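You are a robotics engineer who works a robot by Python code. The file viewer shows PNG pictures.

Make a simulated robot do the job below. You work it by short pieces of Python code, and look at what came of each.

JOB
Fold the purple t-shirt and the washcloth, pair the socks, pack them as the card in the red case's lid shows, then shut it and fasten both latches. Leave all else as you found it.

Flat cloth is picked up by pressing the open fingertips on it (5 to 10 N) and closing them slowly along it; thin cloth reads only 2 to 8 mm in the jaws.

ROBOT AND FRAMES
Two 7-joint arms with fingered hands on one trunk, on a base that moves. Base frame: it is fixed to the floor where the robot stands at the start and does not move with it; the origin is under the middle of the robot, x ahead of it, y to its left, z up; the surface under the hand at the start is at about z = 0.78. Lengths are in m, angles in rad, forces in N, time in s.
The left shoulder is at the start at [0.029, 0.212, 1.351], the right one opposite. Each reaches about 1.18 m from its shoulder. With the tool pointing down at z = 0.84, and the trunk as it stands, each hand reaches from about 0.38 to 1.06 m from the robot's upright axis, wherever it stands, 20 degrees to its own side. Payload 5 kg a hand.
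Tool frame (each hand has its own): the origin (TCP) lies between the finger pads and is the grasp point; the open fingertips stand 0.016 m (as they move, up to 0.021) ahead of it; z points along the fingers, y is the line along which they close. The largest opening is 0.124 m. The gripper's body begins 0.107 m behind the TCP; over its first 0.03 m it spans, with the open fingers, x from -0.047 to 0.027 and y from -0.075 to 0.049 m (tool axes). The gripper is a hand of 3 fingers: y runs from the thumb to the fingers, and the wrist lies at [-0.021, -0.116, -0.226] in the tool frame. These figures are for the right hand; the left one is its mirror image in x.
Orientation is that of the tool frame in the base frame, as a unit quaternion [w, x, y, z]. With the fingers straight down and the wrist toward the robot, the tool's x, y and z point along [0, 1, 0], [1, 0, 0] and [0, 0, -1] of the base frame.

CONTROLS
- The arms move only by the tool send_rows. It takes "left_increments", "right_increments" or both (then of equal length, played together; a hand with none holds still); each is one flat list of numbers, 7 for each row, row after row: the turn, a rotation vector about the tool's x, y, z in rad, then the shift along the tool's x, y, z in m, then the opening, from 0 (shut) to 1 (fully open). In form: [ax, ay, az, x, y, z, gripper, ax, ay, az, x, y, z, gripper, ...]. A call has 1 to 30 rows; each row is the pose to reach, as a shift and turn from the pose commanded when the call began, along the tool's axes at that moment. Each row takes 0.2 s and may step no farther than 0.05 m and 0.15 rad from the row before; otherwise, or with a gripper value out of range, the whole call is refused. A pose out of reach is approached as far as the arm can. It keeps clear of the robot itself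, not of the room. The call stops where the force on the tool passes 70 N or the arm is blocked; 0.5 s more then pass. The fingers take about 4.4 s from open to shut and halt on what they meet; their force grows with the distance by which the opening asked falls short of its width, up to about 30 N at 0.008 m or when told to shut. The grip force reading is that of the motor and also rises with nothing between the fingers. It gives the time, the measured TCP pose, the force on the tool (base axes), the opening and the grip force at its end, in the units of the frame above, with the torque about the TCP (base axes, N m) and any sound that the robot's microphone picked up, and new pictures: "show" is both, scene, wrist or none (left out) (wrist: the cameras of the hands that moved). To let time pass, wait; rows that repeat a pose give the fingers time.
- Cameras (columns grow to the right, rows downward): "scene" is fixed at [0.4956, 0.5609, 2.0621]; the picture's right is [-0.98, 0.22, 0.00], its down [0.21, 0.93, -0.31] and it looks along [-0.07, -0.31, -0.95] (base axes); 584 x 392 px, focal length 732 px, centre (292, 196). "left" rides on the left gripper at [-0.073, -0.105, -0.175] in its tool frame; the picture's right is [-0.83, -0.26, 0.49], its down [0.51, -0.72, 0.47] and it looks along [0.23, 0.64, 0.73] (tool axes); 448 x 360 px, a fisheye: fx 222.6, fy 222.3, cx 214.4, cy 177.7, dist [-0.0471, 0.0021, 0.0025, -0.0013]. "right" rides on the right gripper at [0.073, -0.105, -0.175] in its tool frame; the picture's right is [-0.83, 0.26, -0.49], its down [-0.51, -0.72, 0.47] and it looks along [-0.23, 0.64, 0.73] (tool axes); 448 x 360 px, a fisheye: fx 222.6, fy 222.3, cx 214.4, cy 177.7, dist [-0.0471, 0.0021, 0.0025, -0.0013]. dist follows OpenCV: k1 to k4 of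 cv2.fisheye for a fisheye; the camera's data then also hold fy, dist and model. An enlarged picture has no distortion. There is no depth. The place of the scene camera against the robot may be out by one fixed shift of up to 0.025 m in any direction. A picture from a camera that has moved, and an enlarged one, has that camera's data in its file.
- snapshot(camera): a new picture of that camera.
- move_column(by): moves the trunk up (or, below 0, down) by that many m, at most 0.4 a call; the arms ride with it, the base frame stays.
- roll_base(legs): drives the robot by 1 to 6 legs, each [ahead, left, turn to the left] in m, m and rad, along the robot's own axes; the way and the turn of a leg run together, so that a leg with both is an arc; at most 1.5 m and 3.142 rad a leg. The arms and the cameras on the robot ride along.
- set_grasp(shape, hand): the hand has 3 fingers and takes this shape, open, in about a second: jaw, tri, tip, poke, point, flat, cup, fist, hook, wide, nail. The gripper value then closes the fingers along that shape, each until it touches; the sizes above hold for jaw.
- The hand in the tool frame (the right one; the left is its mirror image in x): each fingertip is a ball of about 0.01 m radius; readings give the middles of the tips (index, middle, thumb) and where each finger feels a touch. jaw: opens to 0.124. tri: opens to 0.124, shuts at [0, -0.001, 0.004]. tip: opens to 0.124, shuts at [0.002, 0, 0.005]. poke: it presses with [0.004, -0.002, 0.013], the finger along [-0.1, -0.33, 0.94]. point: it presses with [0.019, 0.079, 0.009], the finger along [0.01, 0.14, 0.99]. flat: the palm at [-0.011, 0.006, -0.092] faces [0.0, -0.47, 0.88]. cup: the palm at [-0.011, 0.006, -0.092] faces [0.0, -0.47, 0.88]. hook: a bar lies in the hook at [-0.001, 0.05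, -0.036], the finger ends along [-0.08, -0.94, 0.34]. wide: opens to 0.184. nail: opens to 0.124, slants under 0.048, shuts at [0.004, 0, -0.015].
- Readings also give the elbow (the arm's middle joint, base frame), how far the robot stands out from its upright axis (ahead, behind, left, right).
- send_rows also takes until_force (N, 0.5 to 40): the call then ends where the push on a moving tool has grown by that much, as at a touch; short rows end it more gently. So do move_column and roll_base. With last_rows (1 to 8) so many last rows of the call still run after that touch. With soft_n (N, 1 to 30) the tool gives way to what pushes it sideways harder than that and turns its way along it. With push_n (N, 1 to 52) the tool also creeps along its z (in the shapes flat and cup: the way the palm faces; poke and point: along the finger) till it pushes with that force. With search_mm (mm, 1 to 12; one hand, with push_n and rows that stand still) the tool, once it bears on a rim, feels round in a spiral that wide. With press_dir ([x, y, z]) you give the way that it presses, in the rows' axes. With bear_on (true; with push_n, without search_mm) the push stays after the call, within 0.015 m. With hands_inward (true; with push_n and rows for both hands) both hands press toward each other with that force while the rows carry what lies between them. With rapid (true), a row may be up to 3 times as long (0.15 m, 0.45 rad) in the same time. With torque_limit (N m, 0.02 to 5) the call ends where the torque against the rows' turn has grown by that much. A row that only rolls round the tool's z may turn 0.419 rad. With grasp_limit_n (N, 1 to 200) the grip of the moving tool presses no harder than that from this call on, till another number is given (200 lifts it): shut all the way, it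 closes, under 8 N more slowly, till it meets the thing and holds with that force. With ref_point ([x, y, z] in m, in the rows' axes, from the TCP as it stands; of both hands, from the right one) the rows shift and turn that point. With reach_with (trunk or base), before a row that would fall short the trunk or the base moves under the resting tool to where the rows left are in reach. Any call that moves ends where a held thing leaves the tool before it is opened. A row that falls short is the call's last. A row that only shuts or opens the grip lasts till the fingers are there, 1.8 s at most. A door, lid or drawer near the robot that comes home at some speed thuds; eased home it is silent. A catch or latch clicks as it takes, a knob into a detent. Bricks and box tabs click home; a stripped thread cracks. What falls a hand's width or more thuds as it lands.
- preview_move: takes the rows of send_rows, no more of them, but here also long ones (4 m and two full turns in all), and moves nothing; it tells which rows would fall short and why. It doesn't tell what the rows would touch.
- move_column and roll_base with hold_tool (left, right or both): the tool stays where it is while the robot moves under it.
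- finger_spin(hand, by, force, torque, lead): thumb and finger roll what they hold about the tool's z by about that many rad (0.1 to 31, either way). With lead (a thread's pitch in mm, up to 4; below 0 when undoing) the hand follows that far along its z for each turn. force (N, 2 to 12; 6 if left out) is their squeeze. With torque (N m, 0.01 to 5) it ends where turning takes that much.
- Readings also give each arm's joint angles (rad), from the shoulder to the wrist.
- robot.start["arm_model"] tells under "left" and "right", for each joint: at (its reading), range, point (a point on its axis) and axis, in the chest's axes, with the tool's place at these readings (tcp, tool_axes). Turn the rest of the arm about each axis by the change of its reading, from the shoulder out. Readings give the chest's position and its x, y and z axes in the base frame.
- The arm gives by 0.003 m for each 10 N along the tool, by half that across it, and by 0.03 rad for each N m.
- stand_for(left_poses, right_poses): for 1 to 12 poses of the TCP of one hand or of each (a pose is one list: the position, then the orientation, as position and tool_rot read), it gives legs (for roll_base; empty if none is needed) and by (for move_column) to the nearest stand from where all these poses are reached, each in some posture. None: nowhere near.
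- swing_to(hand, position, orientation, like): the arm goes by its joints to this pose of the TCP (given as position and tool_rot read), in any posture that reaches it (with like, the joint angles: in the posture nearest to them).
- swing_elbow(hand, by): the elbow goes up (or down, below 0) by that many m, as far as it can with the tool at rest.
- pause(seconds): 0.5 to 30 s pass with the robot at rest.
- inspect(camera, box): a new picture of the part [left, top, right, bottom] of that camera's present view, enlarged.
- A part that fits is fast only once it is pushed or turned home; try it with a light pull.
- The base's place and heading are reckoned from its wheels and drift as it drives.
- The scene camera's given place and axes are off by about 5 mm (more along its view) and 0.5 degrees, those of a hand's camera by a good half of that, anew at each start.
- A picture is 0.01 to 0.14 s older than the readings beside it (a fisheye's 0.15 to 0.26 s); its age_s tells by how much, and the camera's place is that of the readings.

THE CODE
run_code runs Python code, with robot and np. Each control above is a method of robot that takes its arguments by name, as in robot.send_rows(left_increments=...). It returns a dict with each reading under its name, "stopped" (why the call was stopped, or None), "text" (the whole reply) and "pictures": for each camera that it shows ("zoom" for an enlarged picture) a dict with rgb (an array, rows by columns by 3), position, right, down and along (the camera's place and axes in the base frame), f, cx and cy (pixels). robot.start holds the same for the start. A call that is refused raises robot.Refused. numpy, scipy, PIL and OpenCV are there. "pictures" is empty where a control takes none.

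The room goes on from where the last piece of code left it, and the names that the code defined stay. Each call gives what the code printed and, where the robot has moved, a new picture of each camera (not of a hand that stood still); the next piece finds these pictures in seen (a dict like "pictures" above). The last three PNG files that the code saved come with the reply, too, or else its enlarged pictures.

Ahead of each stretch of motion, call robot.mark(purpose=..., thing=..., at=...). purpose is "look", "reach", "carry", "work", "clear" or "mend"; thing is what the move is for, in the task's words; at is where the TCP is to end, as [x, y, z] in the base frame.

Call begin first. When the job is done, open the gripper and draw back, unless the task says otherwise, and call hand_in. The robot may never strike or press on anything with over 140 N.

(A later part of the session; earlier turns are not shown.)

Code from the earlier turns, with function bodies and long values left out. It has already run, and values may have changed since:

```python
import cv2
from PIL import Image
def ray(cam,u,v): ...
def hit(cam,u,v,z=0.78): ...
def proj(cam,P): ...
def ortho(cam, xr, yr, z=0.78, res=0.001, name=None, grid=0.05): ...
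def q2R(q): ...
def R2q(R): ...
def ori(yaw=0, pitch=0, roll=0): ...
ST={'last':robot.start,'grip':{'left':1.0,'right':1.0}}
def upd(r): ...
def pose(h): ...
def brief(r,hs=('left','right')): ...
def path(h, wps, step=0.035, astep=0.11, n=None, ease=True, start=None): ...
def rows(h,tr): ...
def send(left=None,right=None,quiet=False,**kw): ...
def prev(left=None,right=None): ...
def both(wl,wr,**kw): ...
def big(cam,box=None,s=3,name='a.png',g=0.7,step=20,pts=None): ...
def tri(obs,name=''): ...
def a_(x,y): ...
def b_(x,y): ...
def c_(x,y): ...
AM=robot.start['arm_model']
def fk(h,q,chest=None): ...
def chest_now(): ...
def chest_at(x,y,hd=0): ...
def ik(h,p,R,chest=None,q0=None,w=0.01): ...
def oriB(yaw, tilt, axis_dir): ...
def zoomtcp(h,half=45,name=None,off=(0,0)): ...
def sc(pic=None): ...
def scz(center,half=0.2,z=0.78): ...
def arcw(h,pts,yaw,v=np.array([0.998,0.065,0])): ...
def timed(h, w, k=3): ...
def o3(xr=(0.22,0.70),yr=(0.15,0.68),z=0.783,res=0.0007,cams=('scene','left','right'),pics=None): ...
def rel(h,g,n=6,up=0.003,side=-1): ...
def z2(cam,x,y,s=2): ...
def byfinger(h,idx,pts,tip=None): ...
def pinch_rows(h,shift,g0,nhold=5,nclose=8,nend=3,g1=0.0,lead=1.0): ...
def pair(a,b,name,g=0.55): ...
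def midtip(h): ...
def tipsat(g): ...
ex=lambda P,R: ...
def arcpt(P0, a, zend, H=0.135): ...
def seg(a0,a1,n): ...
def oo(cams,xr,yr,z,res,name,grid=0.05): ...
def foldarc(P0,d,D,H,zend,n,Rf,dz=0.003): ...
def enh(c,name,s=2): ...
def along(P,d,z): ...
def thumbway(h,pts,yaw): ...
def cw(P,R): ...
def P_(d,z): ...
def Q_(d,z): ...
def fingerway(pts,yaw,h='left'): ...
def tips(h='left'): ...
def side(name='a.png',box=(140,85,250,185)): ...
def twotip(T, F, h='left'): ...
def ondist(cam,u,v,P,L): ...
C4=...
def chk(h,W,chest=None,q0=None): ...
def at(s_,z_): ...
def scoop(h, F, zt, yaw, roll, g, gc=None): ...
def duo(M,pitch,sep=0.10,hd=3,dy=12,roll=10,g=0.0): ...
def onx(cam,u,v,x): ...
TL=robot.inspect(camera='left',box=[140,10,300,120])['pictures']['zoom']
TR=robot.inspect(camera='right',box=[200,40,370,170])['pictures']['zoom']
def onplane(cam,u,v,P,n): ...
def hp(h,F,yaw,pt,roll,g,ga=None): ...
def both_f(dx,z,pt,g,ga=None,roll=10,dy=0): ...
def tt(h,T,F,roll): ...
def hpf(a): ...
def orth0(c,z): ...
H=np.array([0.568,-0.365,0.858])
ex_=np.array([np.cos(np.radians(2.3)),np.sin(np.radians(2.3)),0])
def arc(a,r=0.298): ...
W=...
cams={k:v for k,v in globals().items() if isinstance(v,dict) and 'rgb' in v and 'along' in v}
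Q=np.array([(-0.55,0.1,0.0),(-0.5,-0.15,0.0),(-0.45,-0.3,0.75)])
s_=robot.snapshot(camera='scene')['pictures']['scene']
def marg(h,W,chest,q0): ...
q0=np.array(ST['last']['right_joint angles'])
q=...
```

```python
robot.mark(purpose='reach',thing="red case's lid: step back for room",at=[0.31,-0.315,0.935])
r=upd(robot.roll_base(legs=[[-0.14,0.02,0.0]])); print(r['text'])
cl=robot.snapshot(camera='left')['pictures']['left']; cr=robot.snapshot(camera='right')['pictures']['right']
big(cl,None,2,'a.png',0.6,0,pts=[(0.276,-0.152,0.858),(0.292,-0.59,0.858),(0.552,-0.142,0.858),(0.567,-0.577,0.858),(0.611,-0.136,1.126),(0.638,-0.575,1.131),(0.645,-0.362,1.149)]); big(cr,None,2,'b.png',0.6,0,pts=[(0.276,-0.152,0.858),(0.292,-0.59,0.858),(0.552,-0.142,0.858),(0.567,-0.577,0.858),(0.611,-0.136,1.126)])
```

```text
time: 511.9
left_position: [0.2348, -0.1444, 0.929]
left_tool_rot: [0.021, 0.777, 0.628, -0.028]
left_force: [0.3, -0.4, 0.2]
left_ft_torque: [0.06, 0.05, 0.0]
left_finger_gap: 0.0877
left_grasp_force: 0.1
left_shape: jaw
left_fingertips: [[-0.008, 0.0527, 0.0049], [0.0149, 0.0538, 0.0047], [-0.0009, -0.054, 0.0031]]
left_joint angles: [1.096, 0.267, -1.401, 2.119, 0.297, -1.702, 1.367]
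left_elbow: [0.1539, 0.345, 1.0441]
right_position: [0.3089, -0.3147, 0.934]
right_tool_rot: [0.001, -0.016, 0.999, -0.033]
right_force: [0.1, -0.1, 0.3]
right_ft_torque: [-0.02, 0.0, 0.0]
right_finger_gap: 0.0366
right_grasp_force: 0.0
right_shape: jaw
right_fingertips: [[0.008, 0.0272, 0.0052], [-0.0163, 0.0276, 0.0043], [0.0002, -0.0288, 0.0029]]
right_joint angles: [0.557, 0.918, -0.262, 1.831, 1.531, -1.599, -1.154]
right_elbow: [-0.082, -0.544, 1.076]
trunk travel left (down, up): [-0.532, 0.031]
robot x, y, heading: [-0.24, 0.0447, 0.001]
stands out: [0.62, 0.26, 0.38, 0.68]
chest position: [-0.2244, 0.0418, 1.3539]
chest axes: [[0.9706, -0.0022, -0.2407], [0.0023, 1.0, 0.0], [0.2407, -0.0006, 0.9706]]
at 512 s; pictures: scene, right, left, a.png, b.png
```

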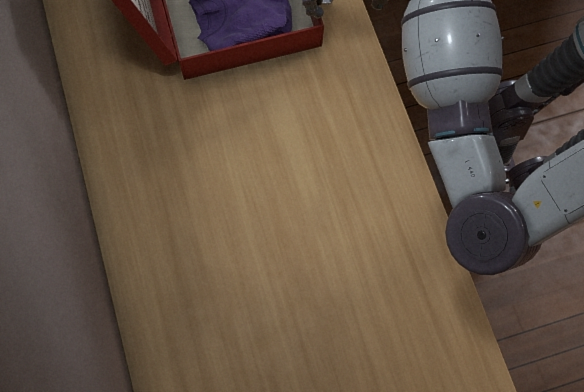

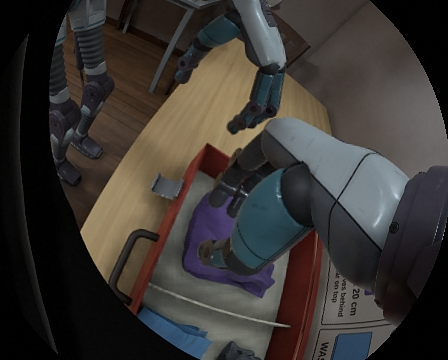

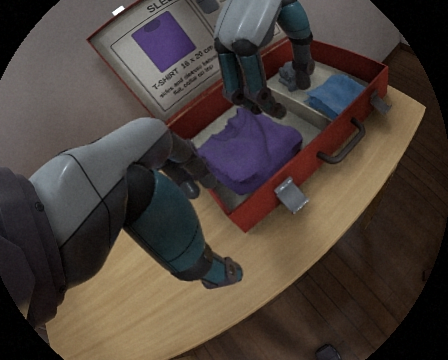

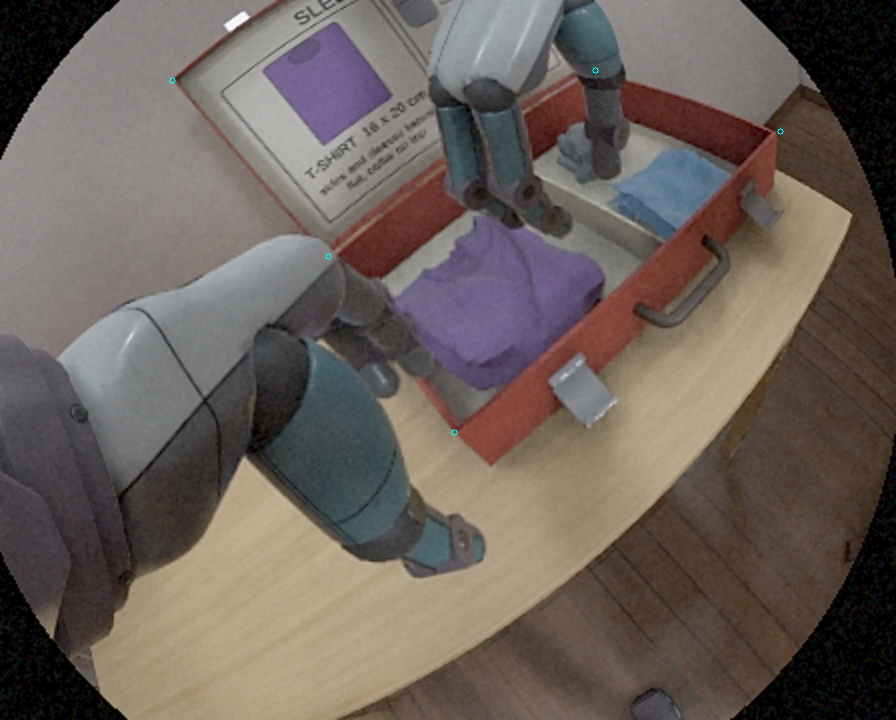

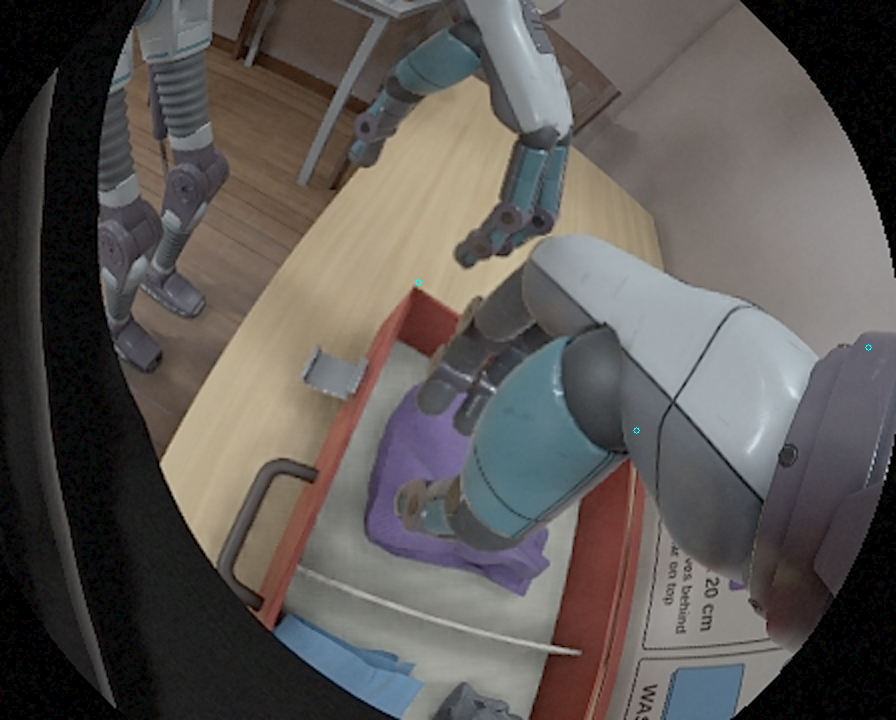

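```python
LB=robot.inspect(camera='left',box=[262,165,322,225])['pictures']['zoom']; RB=robot.inspect(camera='right',box=[140,160,195,215])['pictures']['zoom']
LC=robot.inspect(camera='left',box=[310,70,405,165])['pictures']['zoom']; RC=robot.inspect(camera='right',box=[95,220,185,310])['pictures']['zoom']
big(LB,None,2,'a.png',0.6,0); big(RB,None,2,'b.png',0.6,0)
Image.fromarray(np.hstack([big(LC,None,2,'c.png',0.6,0),big(RC,None,2,'c.png',0.6,0)])).save('c.png')
CL7,CR7=cl,cr
```

```text
at 512 s; pictures: a.png, b.png, c.png
```

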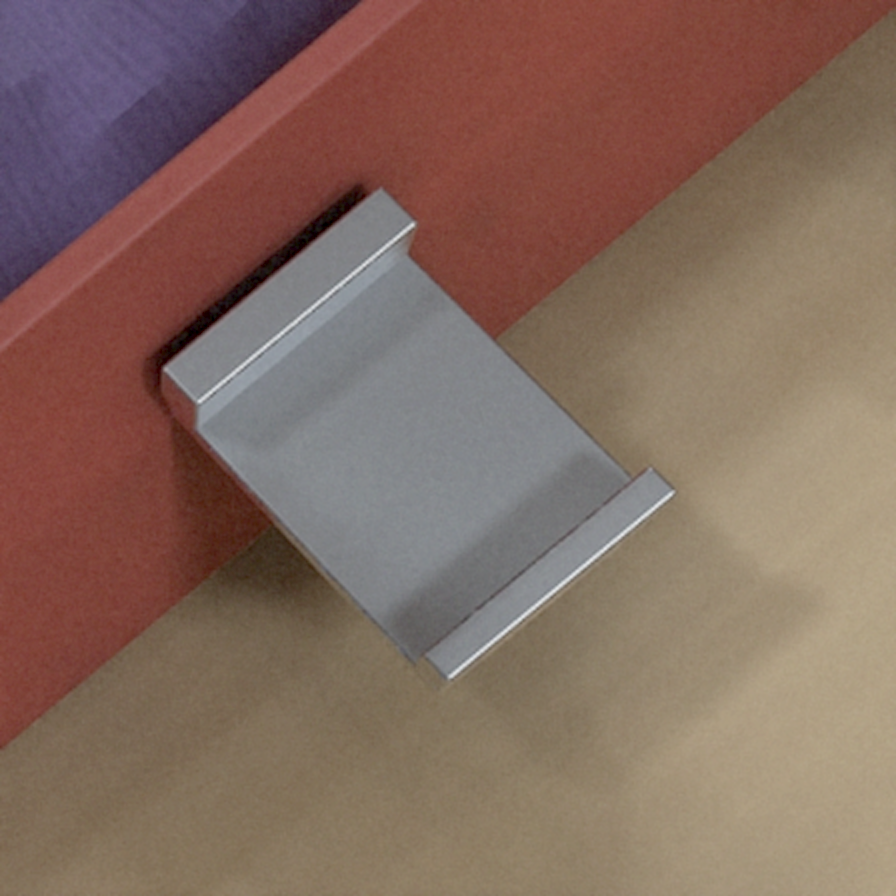

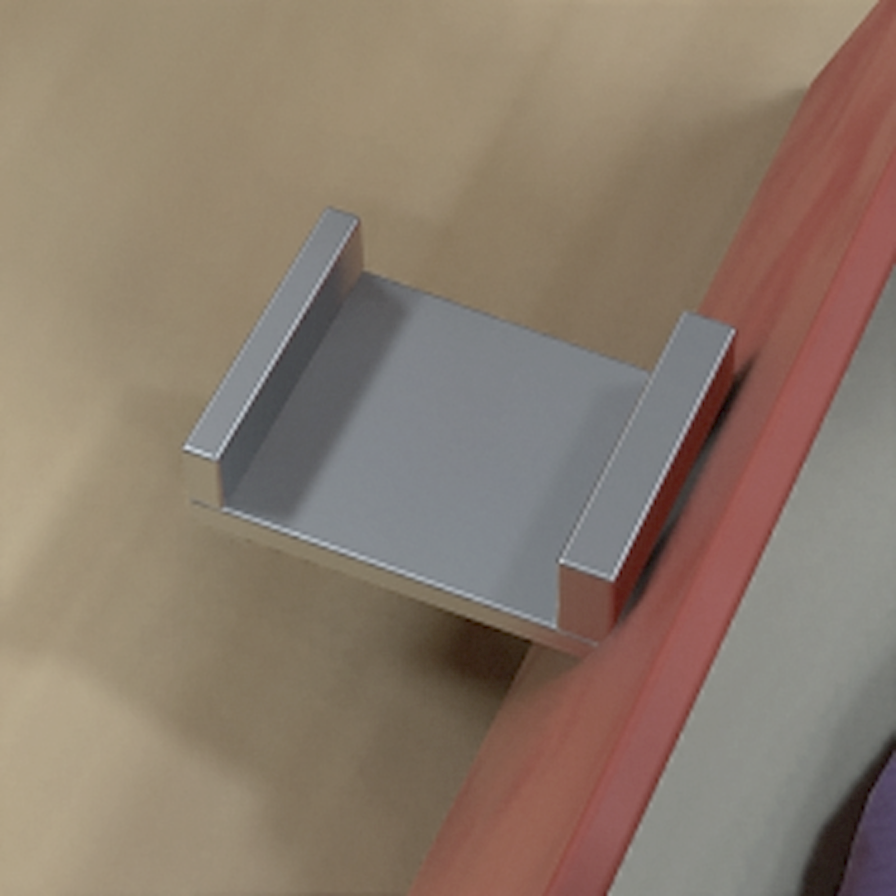

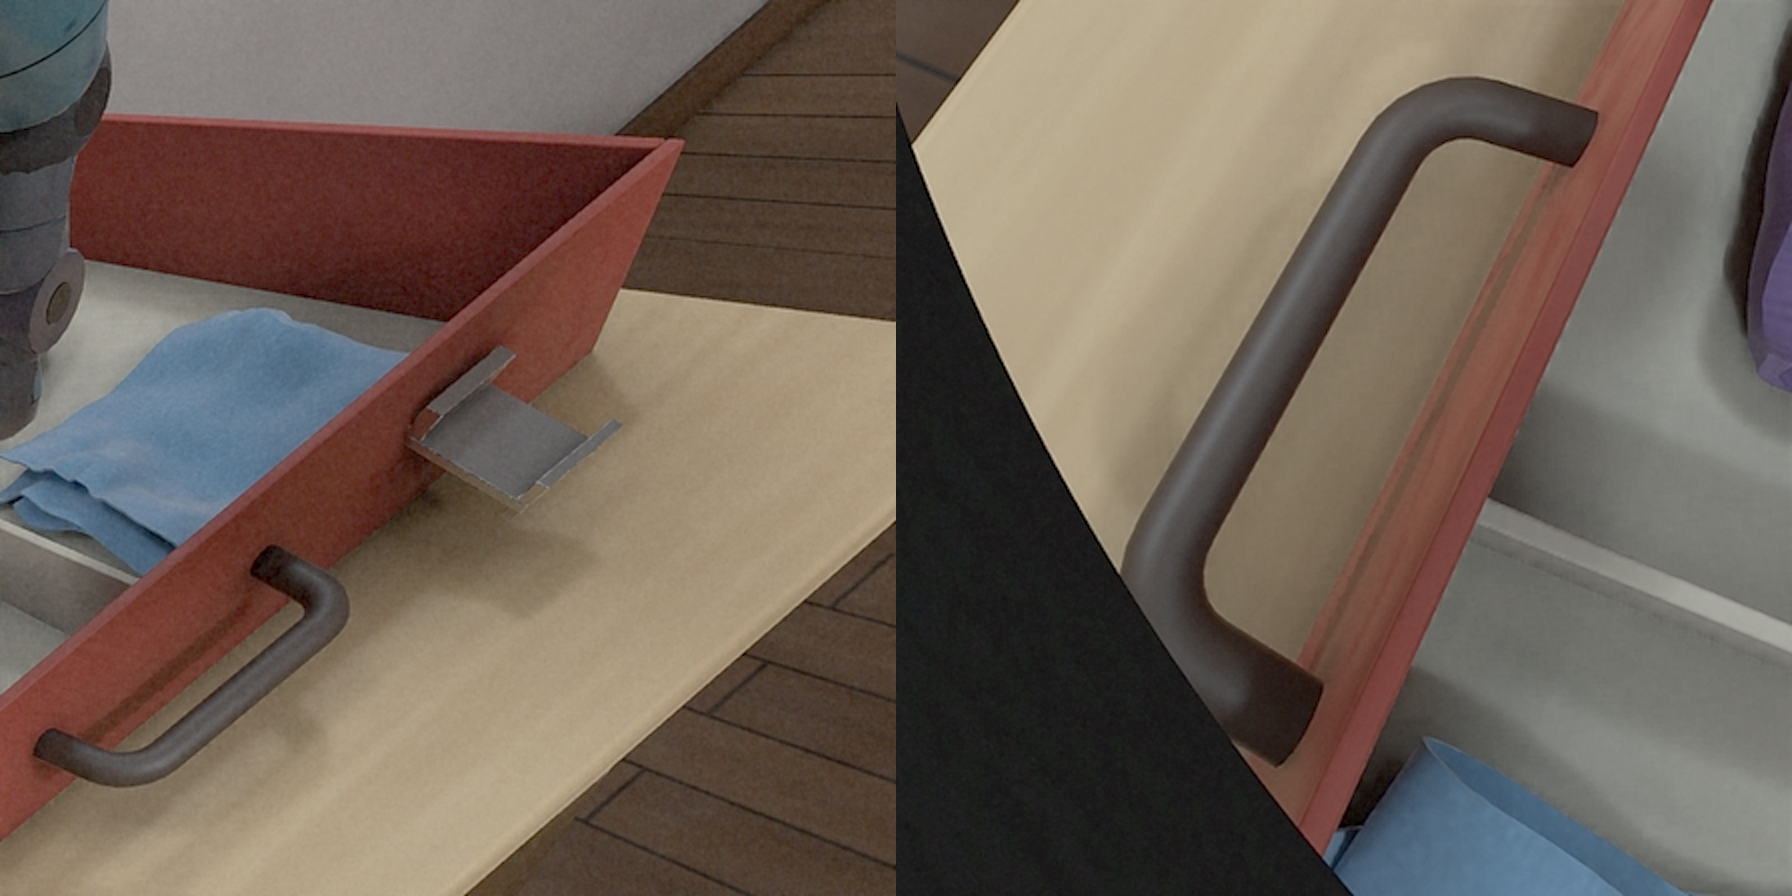

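```python
for n,a,b in [('root LB',(165,368),(736,329)),('root LF',(199,403),(684,313)),('root RB',(381,188),(613,579)),('root RF',(415,225),(560,561)),
              ('tip LB',(426,657),(359,218)),('tip LF',(448,679),(327,208)),('tip RB',(650,467),(217,460)),('tip RF',(676,492),(184,450)),
              ('plate R at root block',(409,254),(557,627)),('plate L at lip',(416,657),(364,270))]:
    tri([z2(LB,*a),z2(RB,*b)],n)
tri([z2(LC,48,745),z2(RC,1585-896,138)],'handle root L'); tri([z2(LC,268,562),z2(RC,1300-896,722)],'handle root R')
tri([z2(LC,130,768),z2(RC,1425-896,120)],'handle corner L'); tri([z2(LC,328,605),z2(RC,1165-896,590)],'handle corner R')
for n,a,z in [('R root LB',(426,407),0.8375),('R root RB',(500,346),0.8375),('R tip LF',(546,488),0.83),('R tip RF',(622,426),0.83)]:
    print(n,[hit(LC,a[0]/2-0.5,a[1]/2-0.5,z_).round(4) for z_ in (z-0.005,z,z+0.005)])
```

```text
root LB [ 0.2759 -0.2256  0.8326] [0. 0.]
root LF [ 0.2708 -0.226   0.8307] [0.1 0.1]
root RB [ 0.277  -0.257   0.8327] [0.2 0.2]
root RF [ 0.2721 -0.257   0.8304] [0.2 0.2]
tip LB [ 0.2388 -0.227   0.8151] [0. 0.]
tip LF [ 0.2357 -0.2273  0.8142] [0.2 0.2]
tip RB [ 0.2402 -0.2586  0.8154] [0.3 0.3]
tip RF [ 0.237  -0.2588  0.814 ] [0.2 0.2]
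plate R at root block [ 0.2762 -0.2572  0.8186] [0.1 0.1]
plate L at lip [ 0.2423 -0.2274  0.8077] [0.2 0.2]
handle root L [ 0.2823 -0.3217  0.8166] [0. 0.]
handle root R [ 0.2863 -0.4225  0.8165] [0.7 0.7]
handle corner L [ 0.2551 -0.3319  0.8165] [1.9 1.9]
handle corner R [ 0.2575 -0.4136  0.8203] [1.1 1.1]
R root LB [array([ 0.2881, -0.4863,  0.8325]), array([ 0.2851, -0.4808,  0.8375]), array([ 0.2821, -0.4753,  0.8425])]
R root RB [array([ 0.2894, -0.5181,  0.8325]), array([ 0.2864, -0.5121,  0.8375]), array([ 0.2833, -0.506 ,  0.8425])]
R tip LF [array([ 0.2433, -0.4767,  0.825 ]), array([ 0.2412, -0.4715,  0.83  ]), array([ 0.239 , -0.4663,  0.835 ])]
R tip RF [array([ 0.2445, -0.5067,  0.825 ]), array([ 0.2423, -0.5009,  0.83  ]), array([ 0.2401, -0.4952,  0.835 ])]
at 512 s; pictures: none, as the robot has not moved
```

```python
za=robot.inspect(camera='right',box=[165,0,295,140])['pictures']['zoom']; zb=robot.inspect(camera='left',box=[205,0,335,130])['pictures']['zoom']
def toolortho(c,h,name=None,yr=(-0.13,0.13),zr_=(-0.16,0.03),res=0.0003,x0=0.0):
    p,R=pose(h); ys=np.arange(yr[0],yr[1],res); zs=np.arange(zr_[0],zr_[1],res); Y,Z=np.meshgrid(ys,zs)
    P=p+R.apply(np.stack([np.full(Y.size,x0),Y.ravel(),Z.ravel()],1)); uv=proj(c,P).astype(np.float32)
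    o=cv2.remap(c['rgb'],uv[:,0].reshape(Y.shape),uv[:,1].reshape(Y.shape),cv2.INTER_CUBIC); o=np.clip(255*(o/255.)**0.6,0,255).astype(np.uint8)
    for y in np.arange(-0.12,0.121,0.02):
        j=int((y-yr[0])/res); cv2.line(o,(j,0),(j,o.shape[0]),(0,200,0),1); cv2.putText(o,'%.0f'%(y*100),(j+2,12),0,0.4,(255,255,0),1)
    for z in np.arange(-0.14,0.021,0.02):
        i=int((z-zr_[0])/res); cv2.line(o,(0,i),(o.shape[1],i),(0,200,0),1); cv2.putText(o,'%.0f'%(z*100),(2,i-2),0,0.4,(255,255,0),1)
    if name: Image.fromarray(o).save(name)
    return o
toolortho(za,'left','a.png'); toolortho(zb,'right','b.png')
```

```text
at 512 s; pictures: a.png, b.png
```

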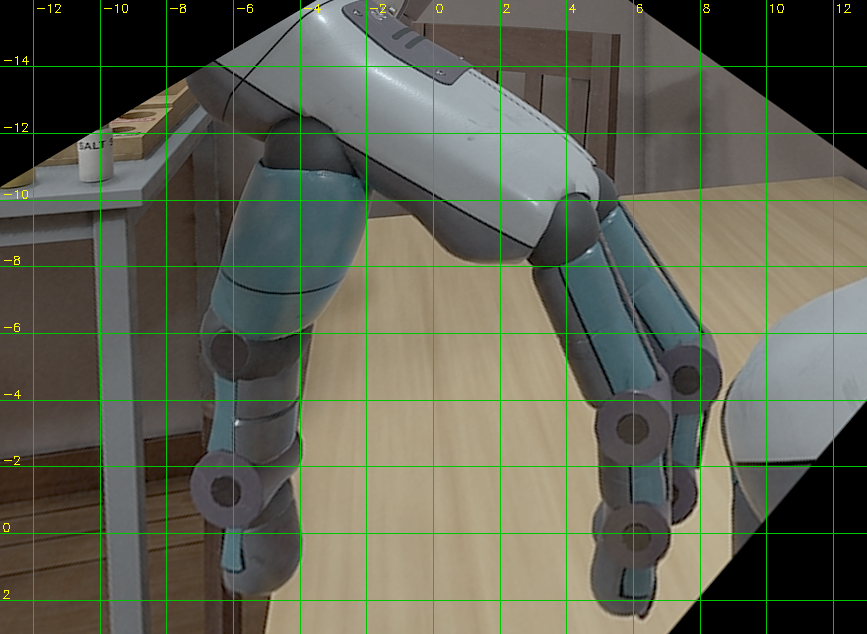

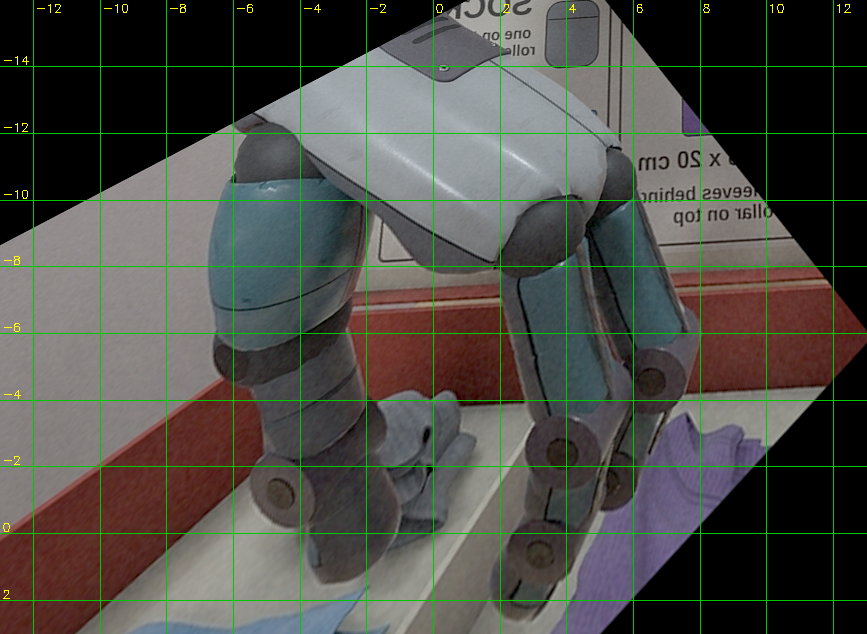

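```python
wr=[((0.385,-0.335,1.05),ori(62,-6),0.4),((0.49,-0.352,1.175),ori(28,-11),0.45),((0.625,-0.362,1.205),ori(2.3,-16),0.45)]
wl=[((0.31,-0.07,0.96),ori(-40,8,-2),0.7),((0.41,0.0,0.985),ori(-82,20),0.7)]
tl,tr=both(wl,wr,step=0.035,astep=0.11); print(len(tl))
pv=prev(tl,tr)
if 'every row' in pv['text']:
    robot.mark(purpose='reach',thing="red case's lid tab",at=[0.625,-0.362,1.205])
    r=send(tl,tr)
    cl=robot.snapshot(camera='left')['pictures']['left']; cr=robot.snapshot(camera='right')['pictures']['right']
    big(cl,None,2,'a.png',0.6,20,pts=[(0.645,-0.362,1.149)]); big(cr,None,2,'b.png',0.6,20,pts=[(0.645,-0.362,1.149)])
```

```text
16
every row is in reach
left fingertips at the last pose, as now bent (base frame): [[0.409, -0.052, 0.999], [0.431, -0.049, 0.999], [0.403, 0.049, 0.963]]
right fingertips at the last pose, as now bent (base frame): [[0.649, -0.353, 1.193], [0.65, -0.377, 1.193], [0.595, -0.363, 1.211]]
t 516.2 stopped None
  left [0.4095 0.0005 0.9858] y [ 0.13 -0.93  0.35] z [ 0.05 -0.34 -0.94] F [-0.1, -0.6, -0.1] gap 0.0877 gf 0.0
  right [ 0.6245 -0.3621  1.2061] y [ 0.96  0.04 -0.27] z [-0.27 -0.01 -0.96] F [0.5, 0.2, 0.3] gap 0.0536 gf 0.0
   > left joints allow a turn about the tool's z of: [2.618, -0.175]
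   > right joints allow a turn about the tool's z of: [1.92, -1.047]
at 516 s; pictures: scene, right, left, a.png, b.png
```

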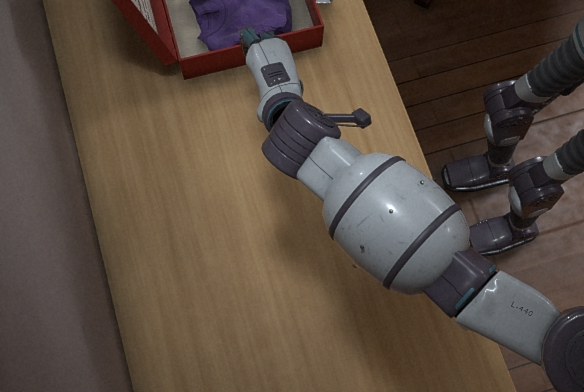

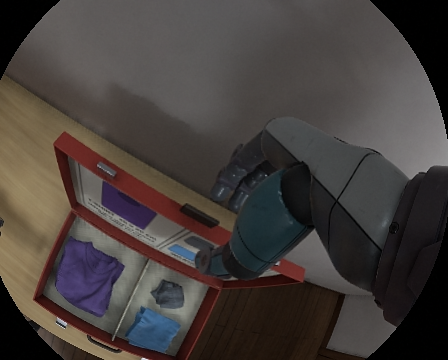

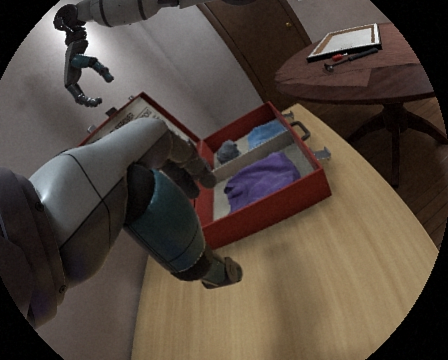

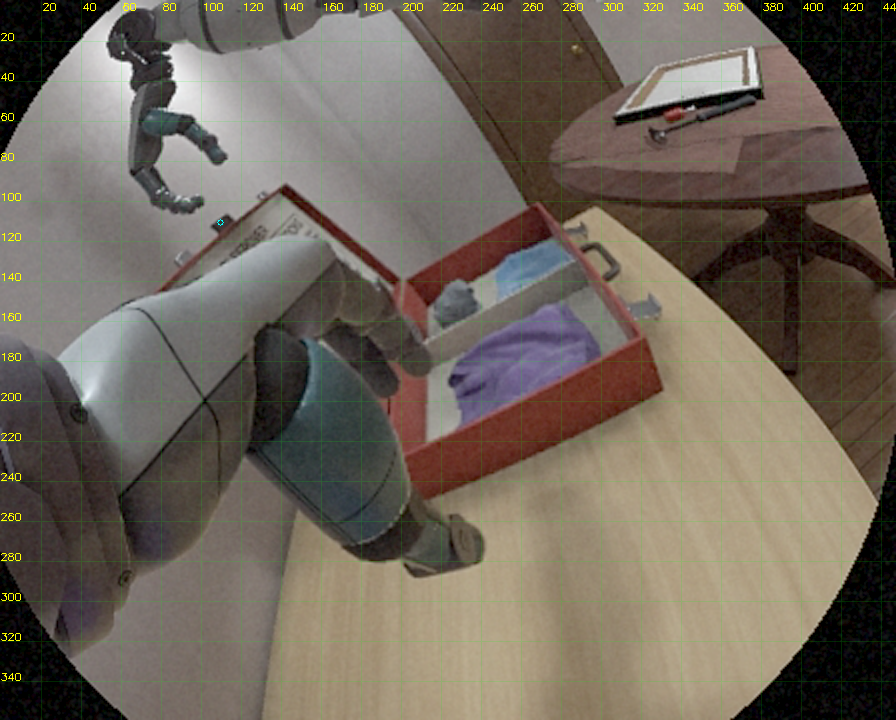

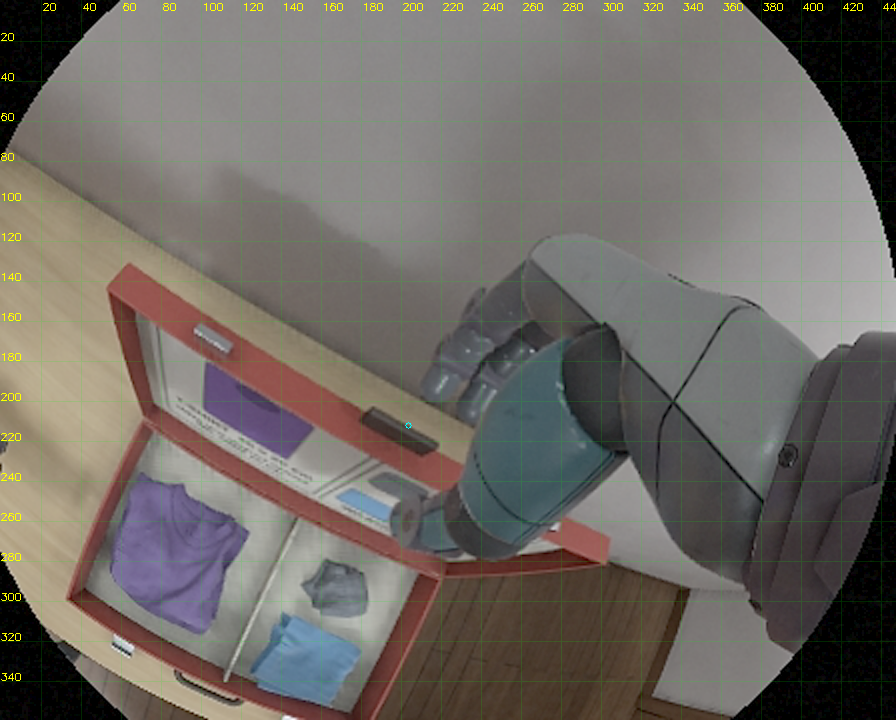

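```python
T1=robot.inspect(camera='left',box=[78,80,150,140])['pictures']['zoom']; T2=robot.inspect(camera='right',box=[165,180,235,250])['pictures']['zoom']
T3=robot.inspect(camera='right',box=[40,120,140,230])['pictures']['zoom']
PK=robot.inspect(camera='right',box=[30,200,225,360])['pictures']['zoom']
big(T1,None,2,'a.png',0.6,0); big(T2,None,2,'b.png',0.6,0); 
Image.fromarray(np.hstack([big(T3,None,2,'c.png',0.6,0),big(PK,None,2,'c.png',0.6,0)])).save('c.png'); CL8,CR8=cl,cr
```

```text
at 516 s; pictures: a.png, b.png, c.png
```

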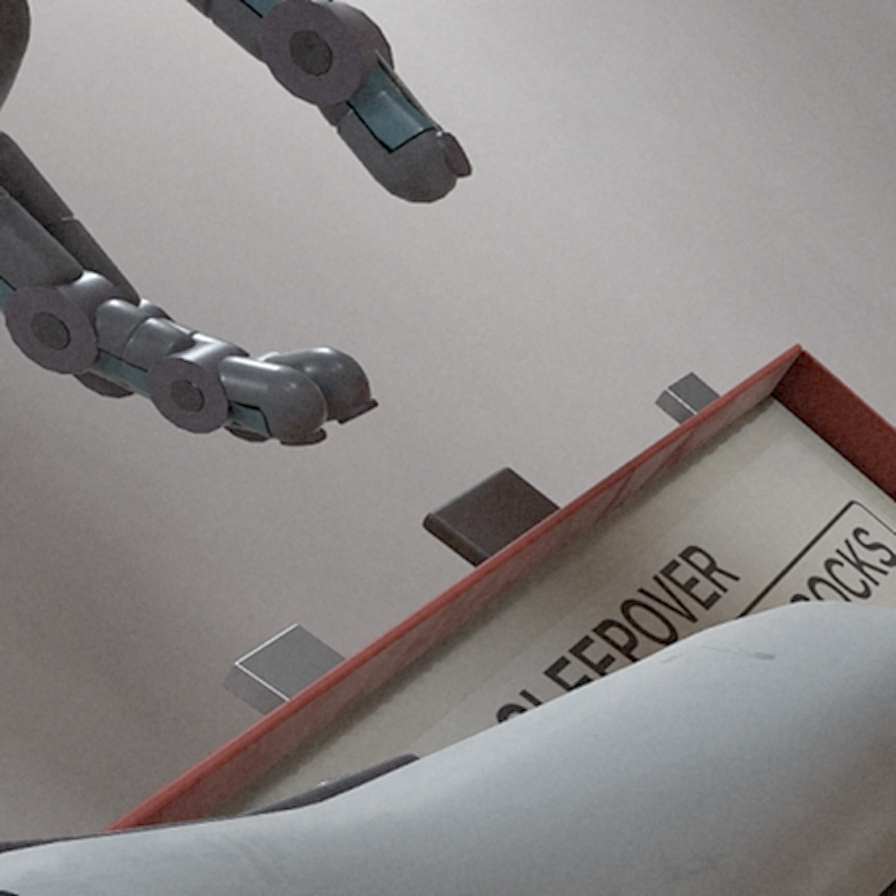

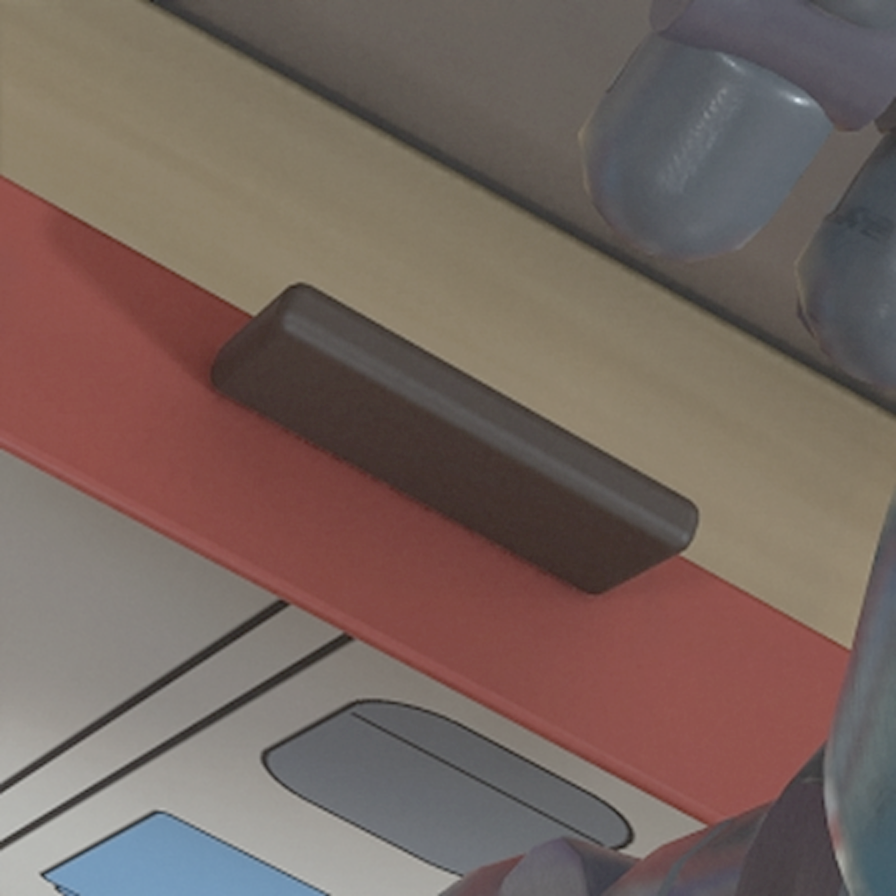

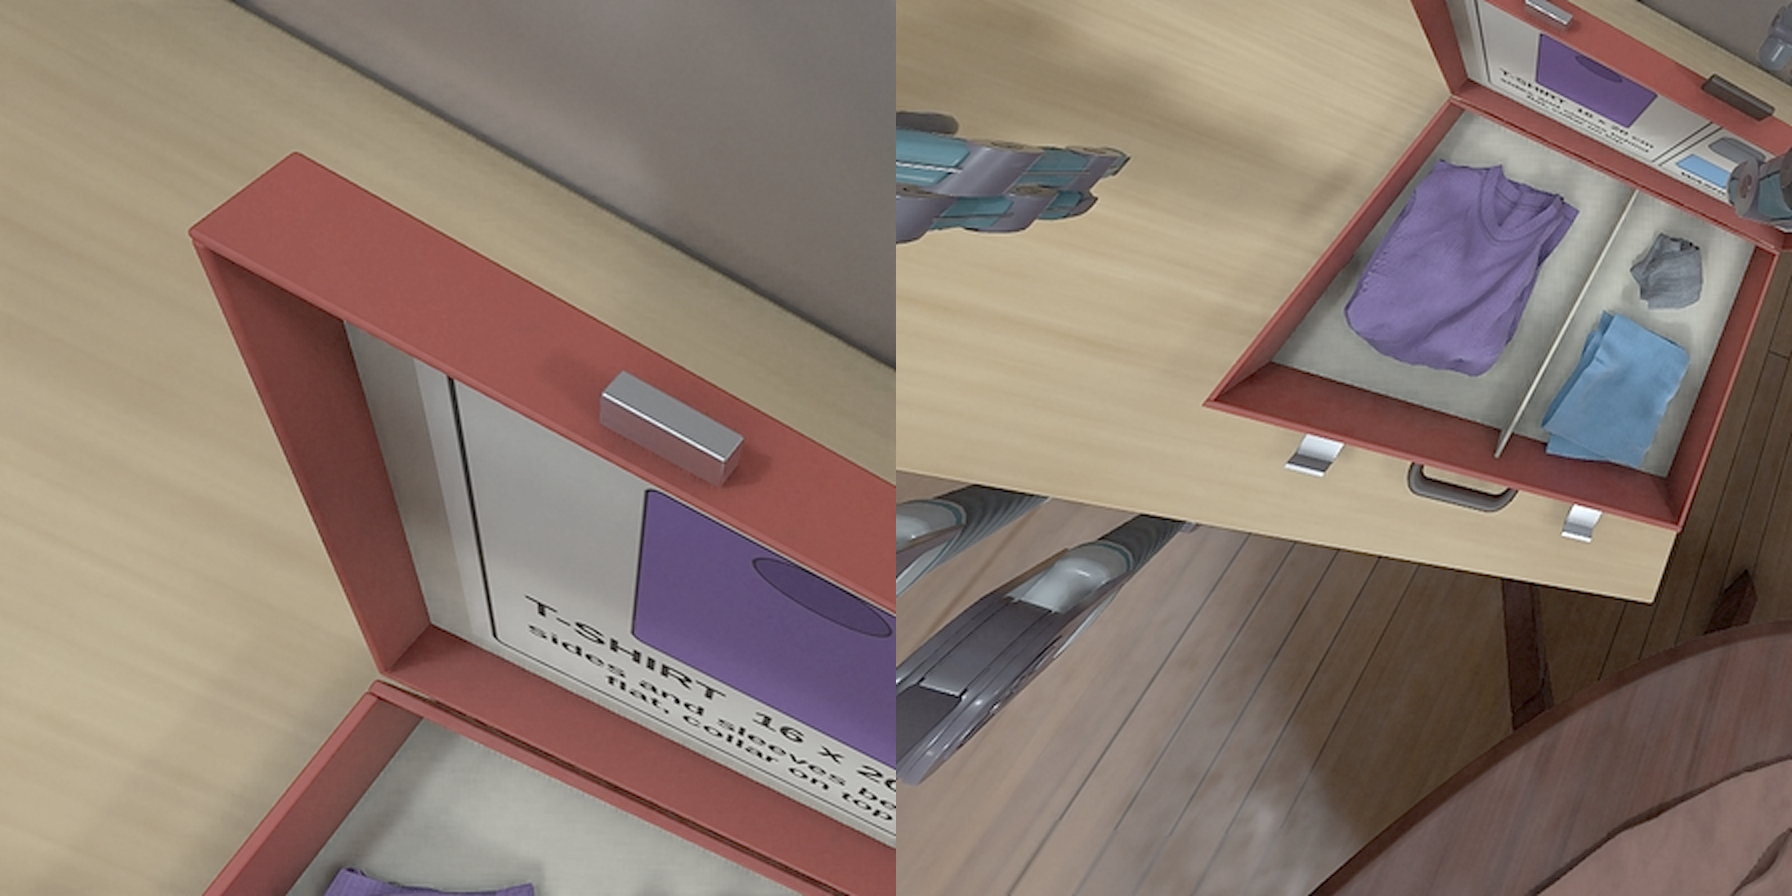

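```python
tabL=tri([z2(T1,433,515),z2(T2,288,322),z2(TL,522,380),z2(TR,466,543)],'tab top-left inner')
tabR=tri([z2(T1,507,468),z2(T2,688,545),z2(TL,674,295),z2(TR,611,619)],'tab top-right inner')
tri([z2(T1,433,515),z2(T2,288,322)],'tabL 2'); tri([z2(T1,507,468),z2(T2,688,545)],'tabR 2')
tri([z2(T1,422,525),z2(T2,300,283)],'tabL outer')
tri([z2(T1,237,662),z2(T3,603,394)],'catch L top inner');tri([z2(T1,297,625),z2(T3,726,461)],'catch R top inner')
tri([z2(T1,223,680),z2(T3,622,371)],'catch L top outer')
print(tips('right')); tri([z2(T1,292,408),z2(T2,675,165)],'index tip seen')
tri([z2(T3,190,234),(CL7,88.5,40)],'lid corner L rim')
tri([z2(T1,799,345),(CR8,303,280.5)],'lid corner R rim')
print('hinge L', [hit(T3,378/2,682/2,z).round(4) for z in (0.853,0.858)], 'hinge R',[hit(CR8,221,288,z).round(4) for z in (0.853,0.858)])
print('FL',[hit(PK,(1204-896)/2,405/2,z).round(4) for z in (0.853,0.858)],'FR',[hit(PK,(1680-896)/2,531/2,z).round(4) for z in (0.853,0.858)])
tri([z2(PK,1204-896,405),(CL8,322,167)],'FL'); tri([z2(PK,1680-896,531),(CL8,269.5,100.5),z2(LC,685,141)],'FR')
tri([z2(PK,1562-896,537),z2(LC,523,508)],'R latch tip plate L');tri([z2(PK,1591-896,541),z2(LC,622,426)],'R latch tip R')
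tri([z2(PK,1284-896,468),z2(LB,448,679)],'L latch tip L')
```

```text
tab top-left inner [ 0.6401 -0.3348  1.1497] [1.6 3.8 4.7 0.8]
tab top-right inner [ 0.6422 -0.3823  1.1504] [1.4 4.  5.2 1.1]
tabL 2 [ 0.6398 -0.3376  1.1512] [1.2 1.2]
tabR 2 [ 0.6415 -0.3849  1.1518] [1.4 1.4]
tabL outer [ 0.6439 -0.3367  1.151 ] [1.3 1.3]
catch L top inner [ 0.6234 -0.2198  1.1451] [0.9 0.9]
catch R top inner [ 0.6246 -0.245   1.145 ] [1.2 1.2]
catch L top outer [ 0.6294 -0.2195  1.1442] [0.9 0.9]
[[ 0.6582 -0.3517  1.1907]
 [ 0.6594 -0.3754  1.1918]
 [ 0.5874 -0.3642  1.2137]]
index tip seen [ 0.6591 -0.3536  1.1922] [1.5 1.5]
lid corner L rim [ 0.6141 -0.1391  1.1213] [0.4 0.4]
lid corner R rim [ 0.6298 -0.5786  1.1343] [0.6 0.6]
hinge L [array([ 0.5518, -0.1471,  0.853 ]), array([ 0.552 , -0.1484,  0.858 ])] hinge R [array([ 0.5688, -0.5849,  0.853 ]), array([ 0.5688, -0.5823,  0.858 ])]
FL [array([ 0.2727, -0.1568,  0.853 ]), array([ 0.2754, -0.158 ,  0.858 ])] FR [array([ 0.2862, -0.5978,  0.853 ]), array([ 0.2888, -0.595 ,  0.858 ])]
FL [ 0.2743 -0.1571  0.8581] [1.4 1.4]
FR [ 0.2911 -0.5888  0.8599] [3.2 3.4 5.8]
R latch tip plate L [ 0.2443 -0.4856  0.8166] [8.1 8.1]
R latch tip R [ 0.246 -0.519  0.819] [4.2 4.2]
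L latch tip L [ 0.2332 -0.2289  0.8194] [2.5 2.5]
at 516 s; pictures: none, as the robot has not moved
```

```python
nl=np.array([0.225*ex_[0],0.225*ex_[1],0.974]); P0=np.array([0.622,-0.361,1.126])
def onp(c,x,y):
    d=ray(c,x/2-0.5,y/2-0.5); p=np.array(c['position']); return p+d*((P0-p)@nl)/(d@nl)
nn=np.array([0.974*ex_[0],0.974*ex_[1],-0.225])
for n,a in [('rim',(350,637)),('tab base L',(212,378)),('tab base R',(596,594)),('top edge',(100,233)),('top edge',(780,608))]:
    X=onp(T2,*a); print(n,X.round(4),round((X-P0)@nn,4))
R=ori(2.3,-22); Pg=np.array([0.641,-0.356,1.140])-R.apply([0,0,0.004])
robot.mark(purpose='reach',thing="red case's lid tab",at=Pg.round(3).tolist())
tr=path('right',[(Pg+[0.002,0,0.03],ori(2.3,-20),0.33),(Pg,R,0.24)],step=0.012)
r=send(right=tr,until_force=5)
T1=robot.inspect(camera='left',box=[85,85,140,135])['pictures']['zoom']; T2=robot.inspect(camera='right',box=[175,175,275,275])['pictures']['zoom']
big(T1,None,2,'a.png',0.6,0); big(T2,None,2,'b.png',0.6,0); print(tips('right'))
```

```text
rim [ 0.62   -0.3649  1.1265] -0.0022
tab base L [ 0.6371 -0.3393  1.1223] 0.0164
tab base R [ 0.6384 -0.3891  1.1225] 0.0156
top edge [ 0.6449 -0.3212  1.1203] 0.0251
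top edge [ 0.6485 -0.4108  1.1203] 0.0251
t 520.4 stopped None
  right [ 0.6415 -0.356   1.1428] y [ 0.93  0.04 -0.37] z [-0.37 -0.01 -0.93] F [0.3, 0.0, 0.7] gap 0.0292 gf 0.1
   > right joints allow a turn about the tool's z of: [1.571, -0.698]
[[ 0.6613 -0.3467  1.1292]
 [ 0.6631 -0.3707  1.1306]
 [ 0.617  -0.3577  1.1491]]
at 520 s; pictures: scene, right, a.png, b.png
```

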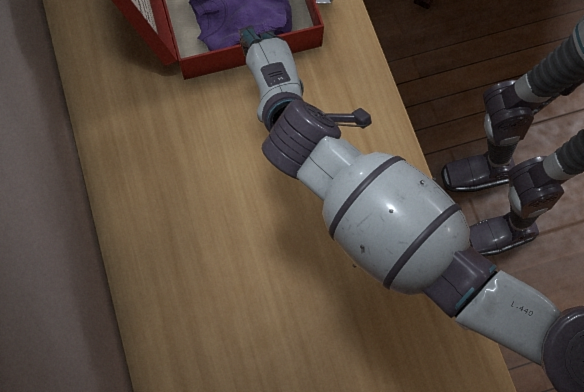

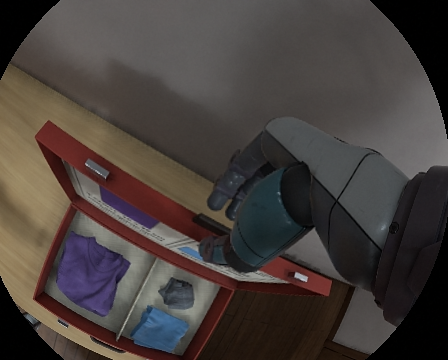

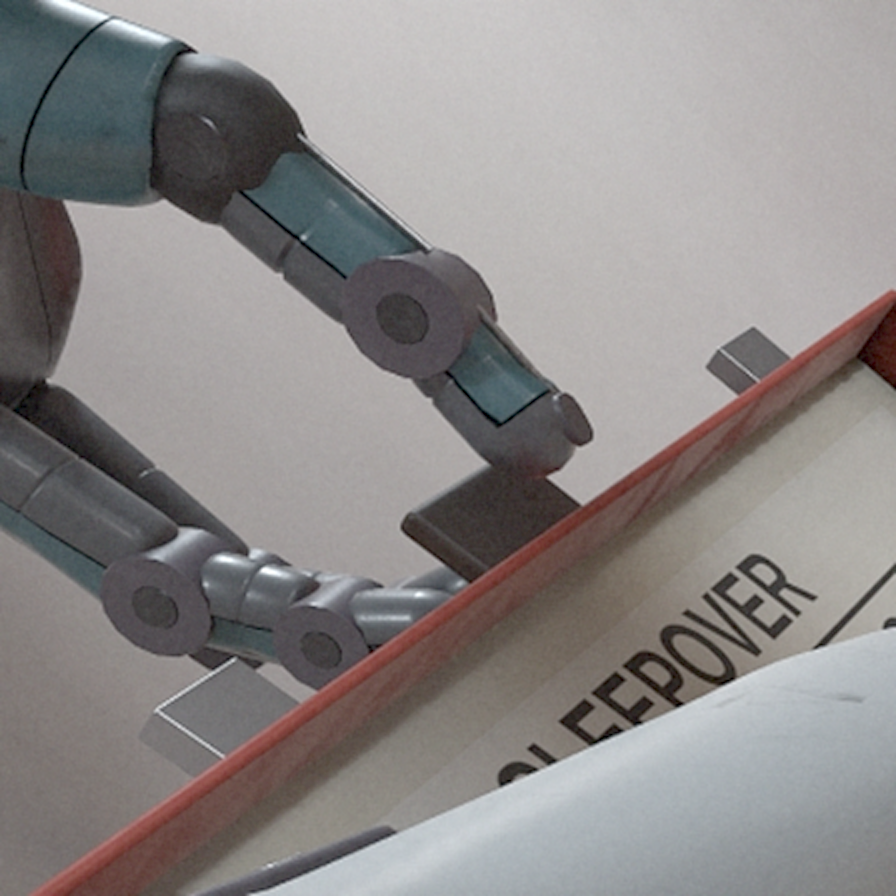

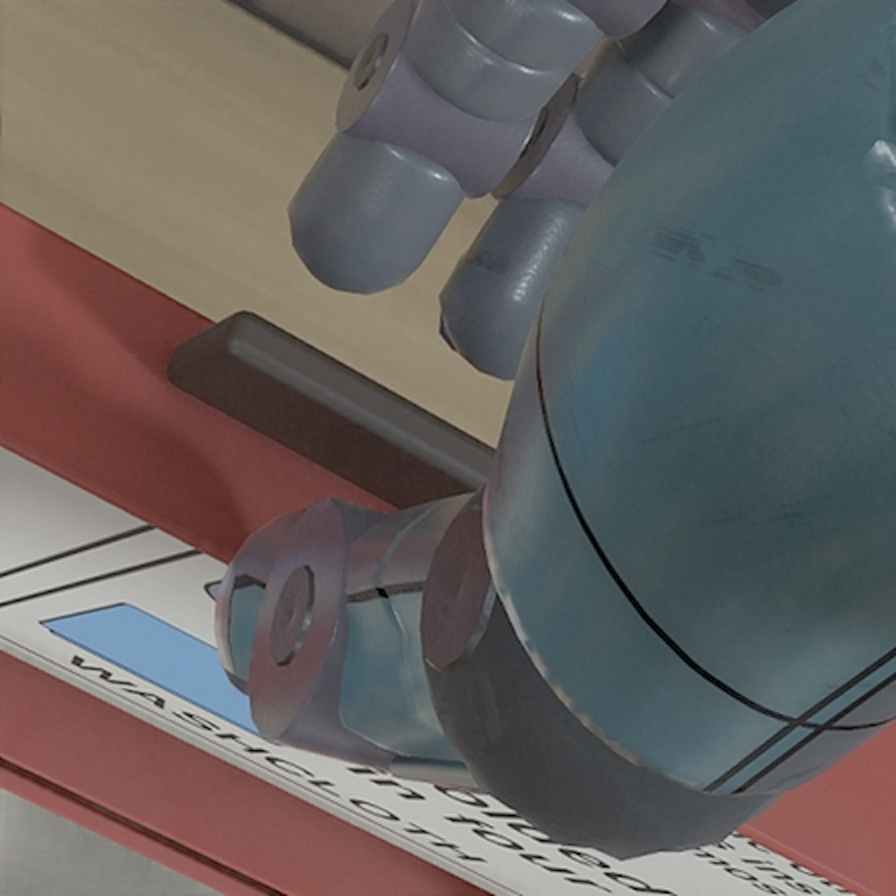

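```python
p,R=pose('right')
tr=[(p+[0.0005,0,0],R,g) for g in (0.18,0.12,0.06,0.0,0.0,0.0)]
r=send(right=tr,grasp_limit_n=12); print(r['text'][:900]); print(tips('right'))
T1=robot.inspect(camera='left',box=[85,85,140,135])['pictures']['zoom']; T2=robot.inspect(camera='right',box=[175,175,275,275])['pictures']['zoom']
big(T1,None,2,'a.png',0.6,0); big(T2,None,2,'b.png',0.6,0)
```

```text
t 523.9 stopped None
  right [ 0.6411 -0.3562  1.1443] y [ 0.93  0.04 -0.37] z [-0.37 -0.01 -0.93] F [-2.7, -0.1, 3.5] gap 0.0074 gf 12.1
   > left_mean force: [0.14, -0.36, -0.14]
   > right_mean force: [-3.16, -0.12, 2.31]
   > right_touch: [[0.0087, 0.002, 0.0051], [-0.0158, 0.0023, 0.0054], [0.0, -0.004, 0.0012]]
   > right joints allow a turn about the tool's z of: [1.571, -0.698]
time: 523.9
left_position: [0.4088, 0.0005, 0.9859]
left_tool_rot: [0.175, 0.982, 0.067, 0.013]
left_force: [0.3, -0.5, -0.1]
left_mean force: [0.14, -0.36, -0.14]
left_ft_torque: [0.02, 0.03, -0.05]
left_finger_gap: 0.0877
left_grasp_force: 0.1
left_shape: jaw
left_fingertips: [[-0.008, 0.0527, 0.0049], [0.0149, 0.0538, 0.0047], [-0.0009, -0.054, 0.0031]]
left_joint angles: [1.393, 0.728, -1.417, 1.756, 1.85, -0.635, -0.745]
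left_elbow: [0.1451, 0.5439, 1.199]
right_position: [0.6411, -0.3562, 1.1443]
right_tool_rot: [-0.133, 0.68, 0.708, -0.135]
right_force: [-2.7, -0.1, 3.5]
right_mean force: [-3.16, -0.12, 2.31]
right_ft_torque: [0.0, 0.02, -0.03]
right_finger_gap: 0.0074
right_grasp_force: 12.1
right_shape: jaw
right_fingertips: [[0.0078, 0.0098, 0.0039], [-0.0148, 0.0114, 0.0046], [-0.0003, -0.0131, 0.0033]]
right_touch: [[0.0087, 0.002, 0.0051], [-0.0158, 0.0023, 0.0054], [0.0, -0
[[ 0.6484 -0.3481  1.1371]
 [ 0.6505 -0.3706  1.1357]
 [ 0.6277 -0.357   1.1461]]
at 524 s; pictures: scene, right, a.png, b.png
```

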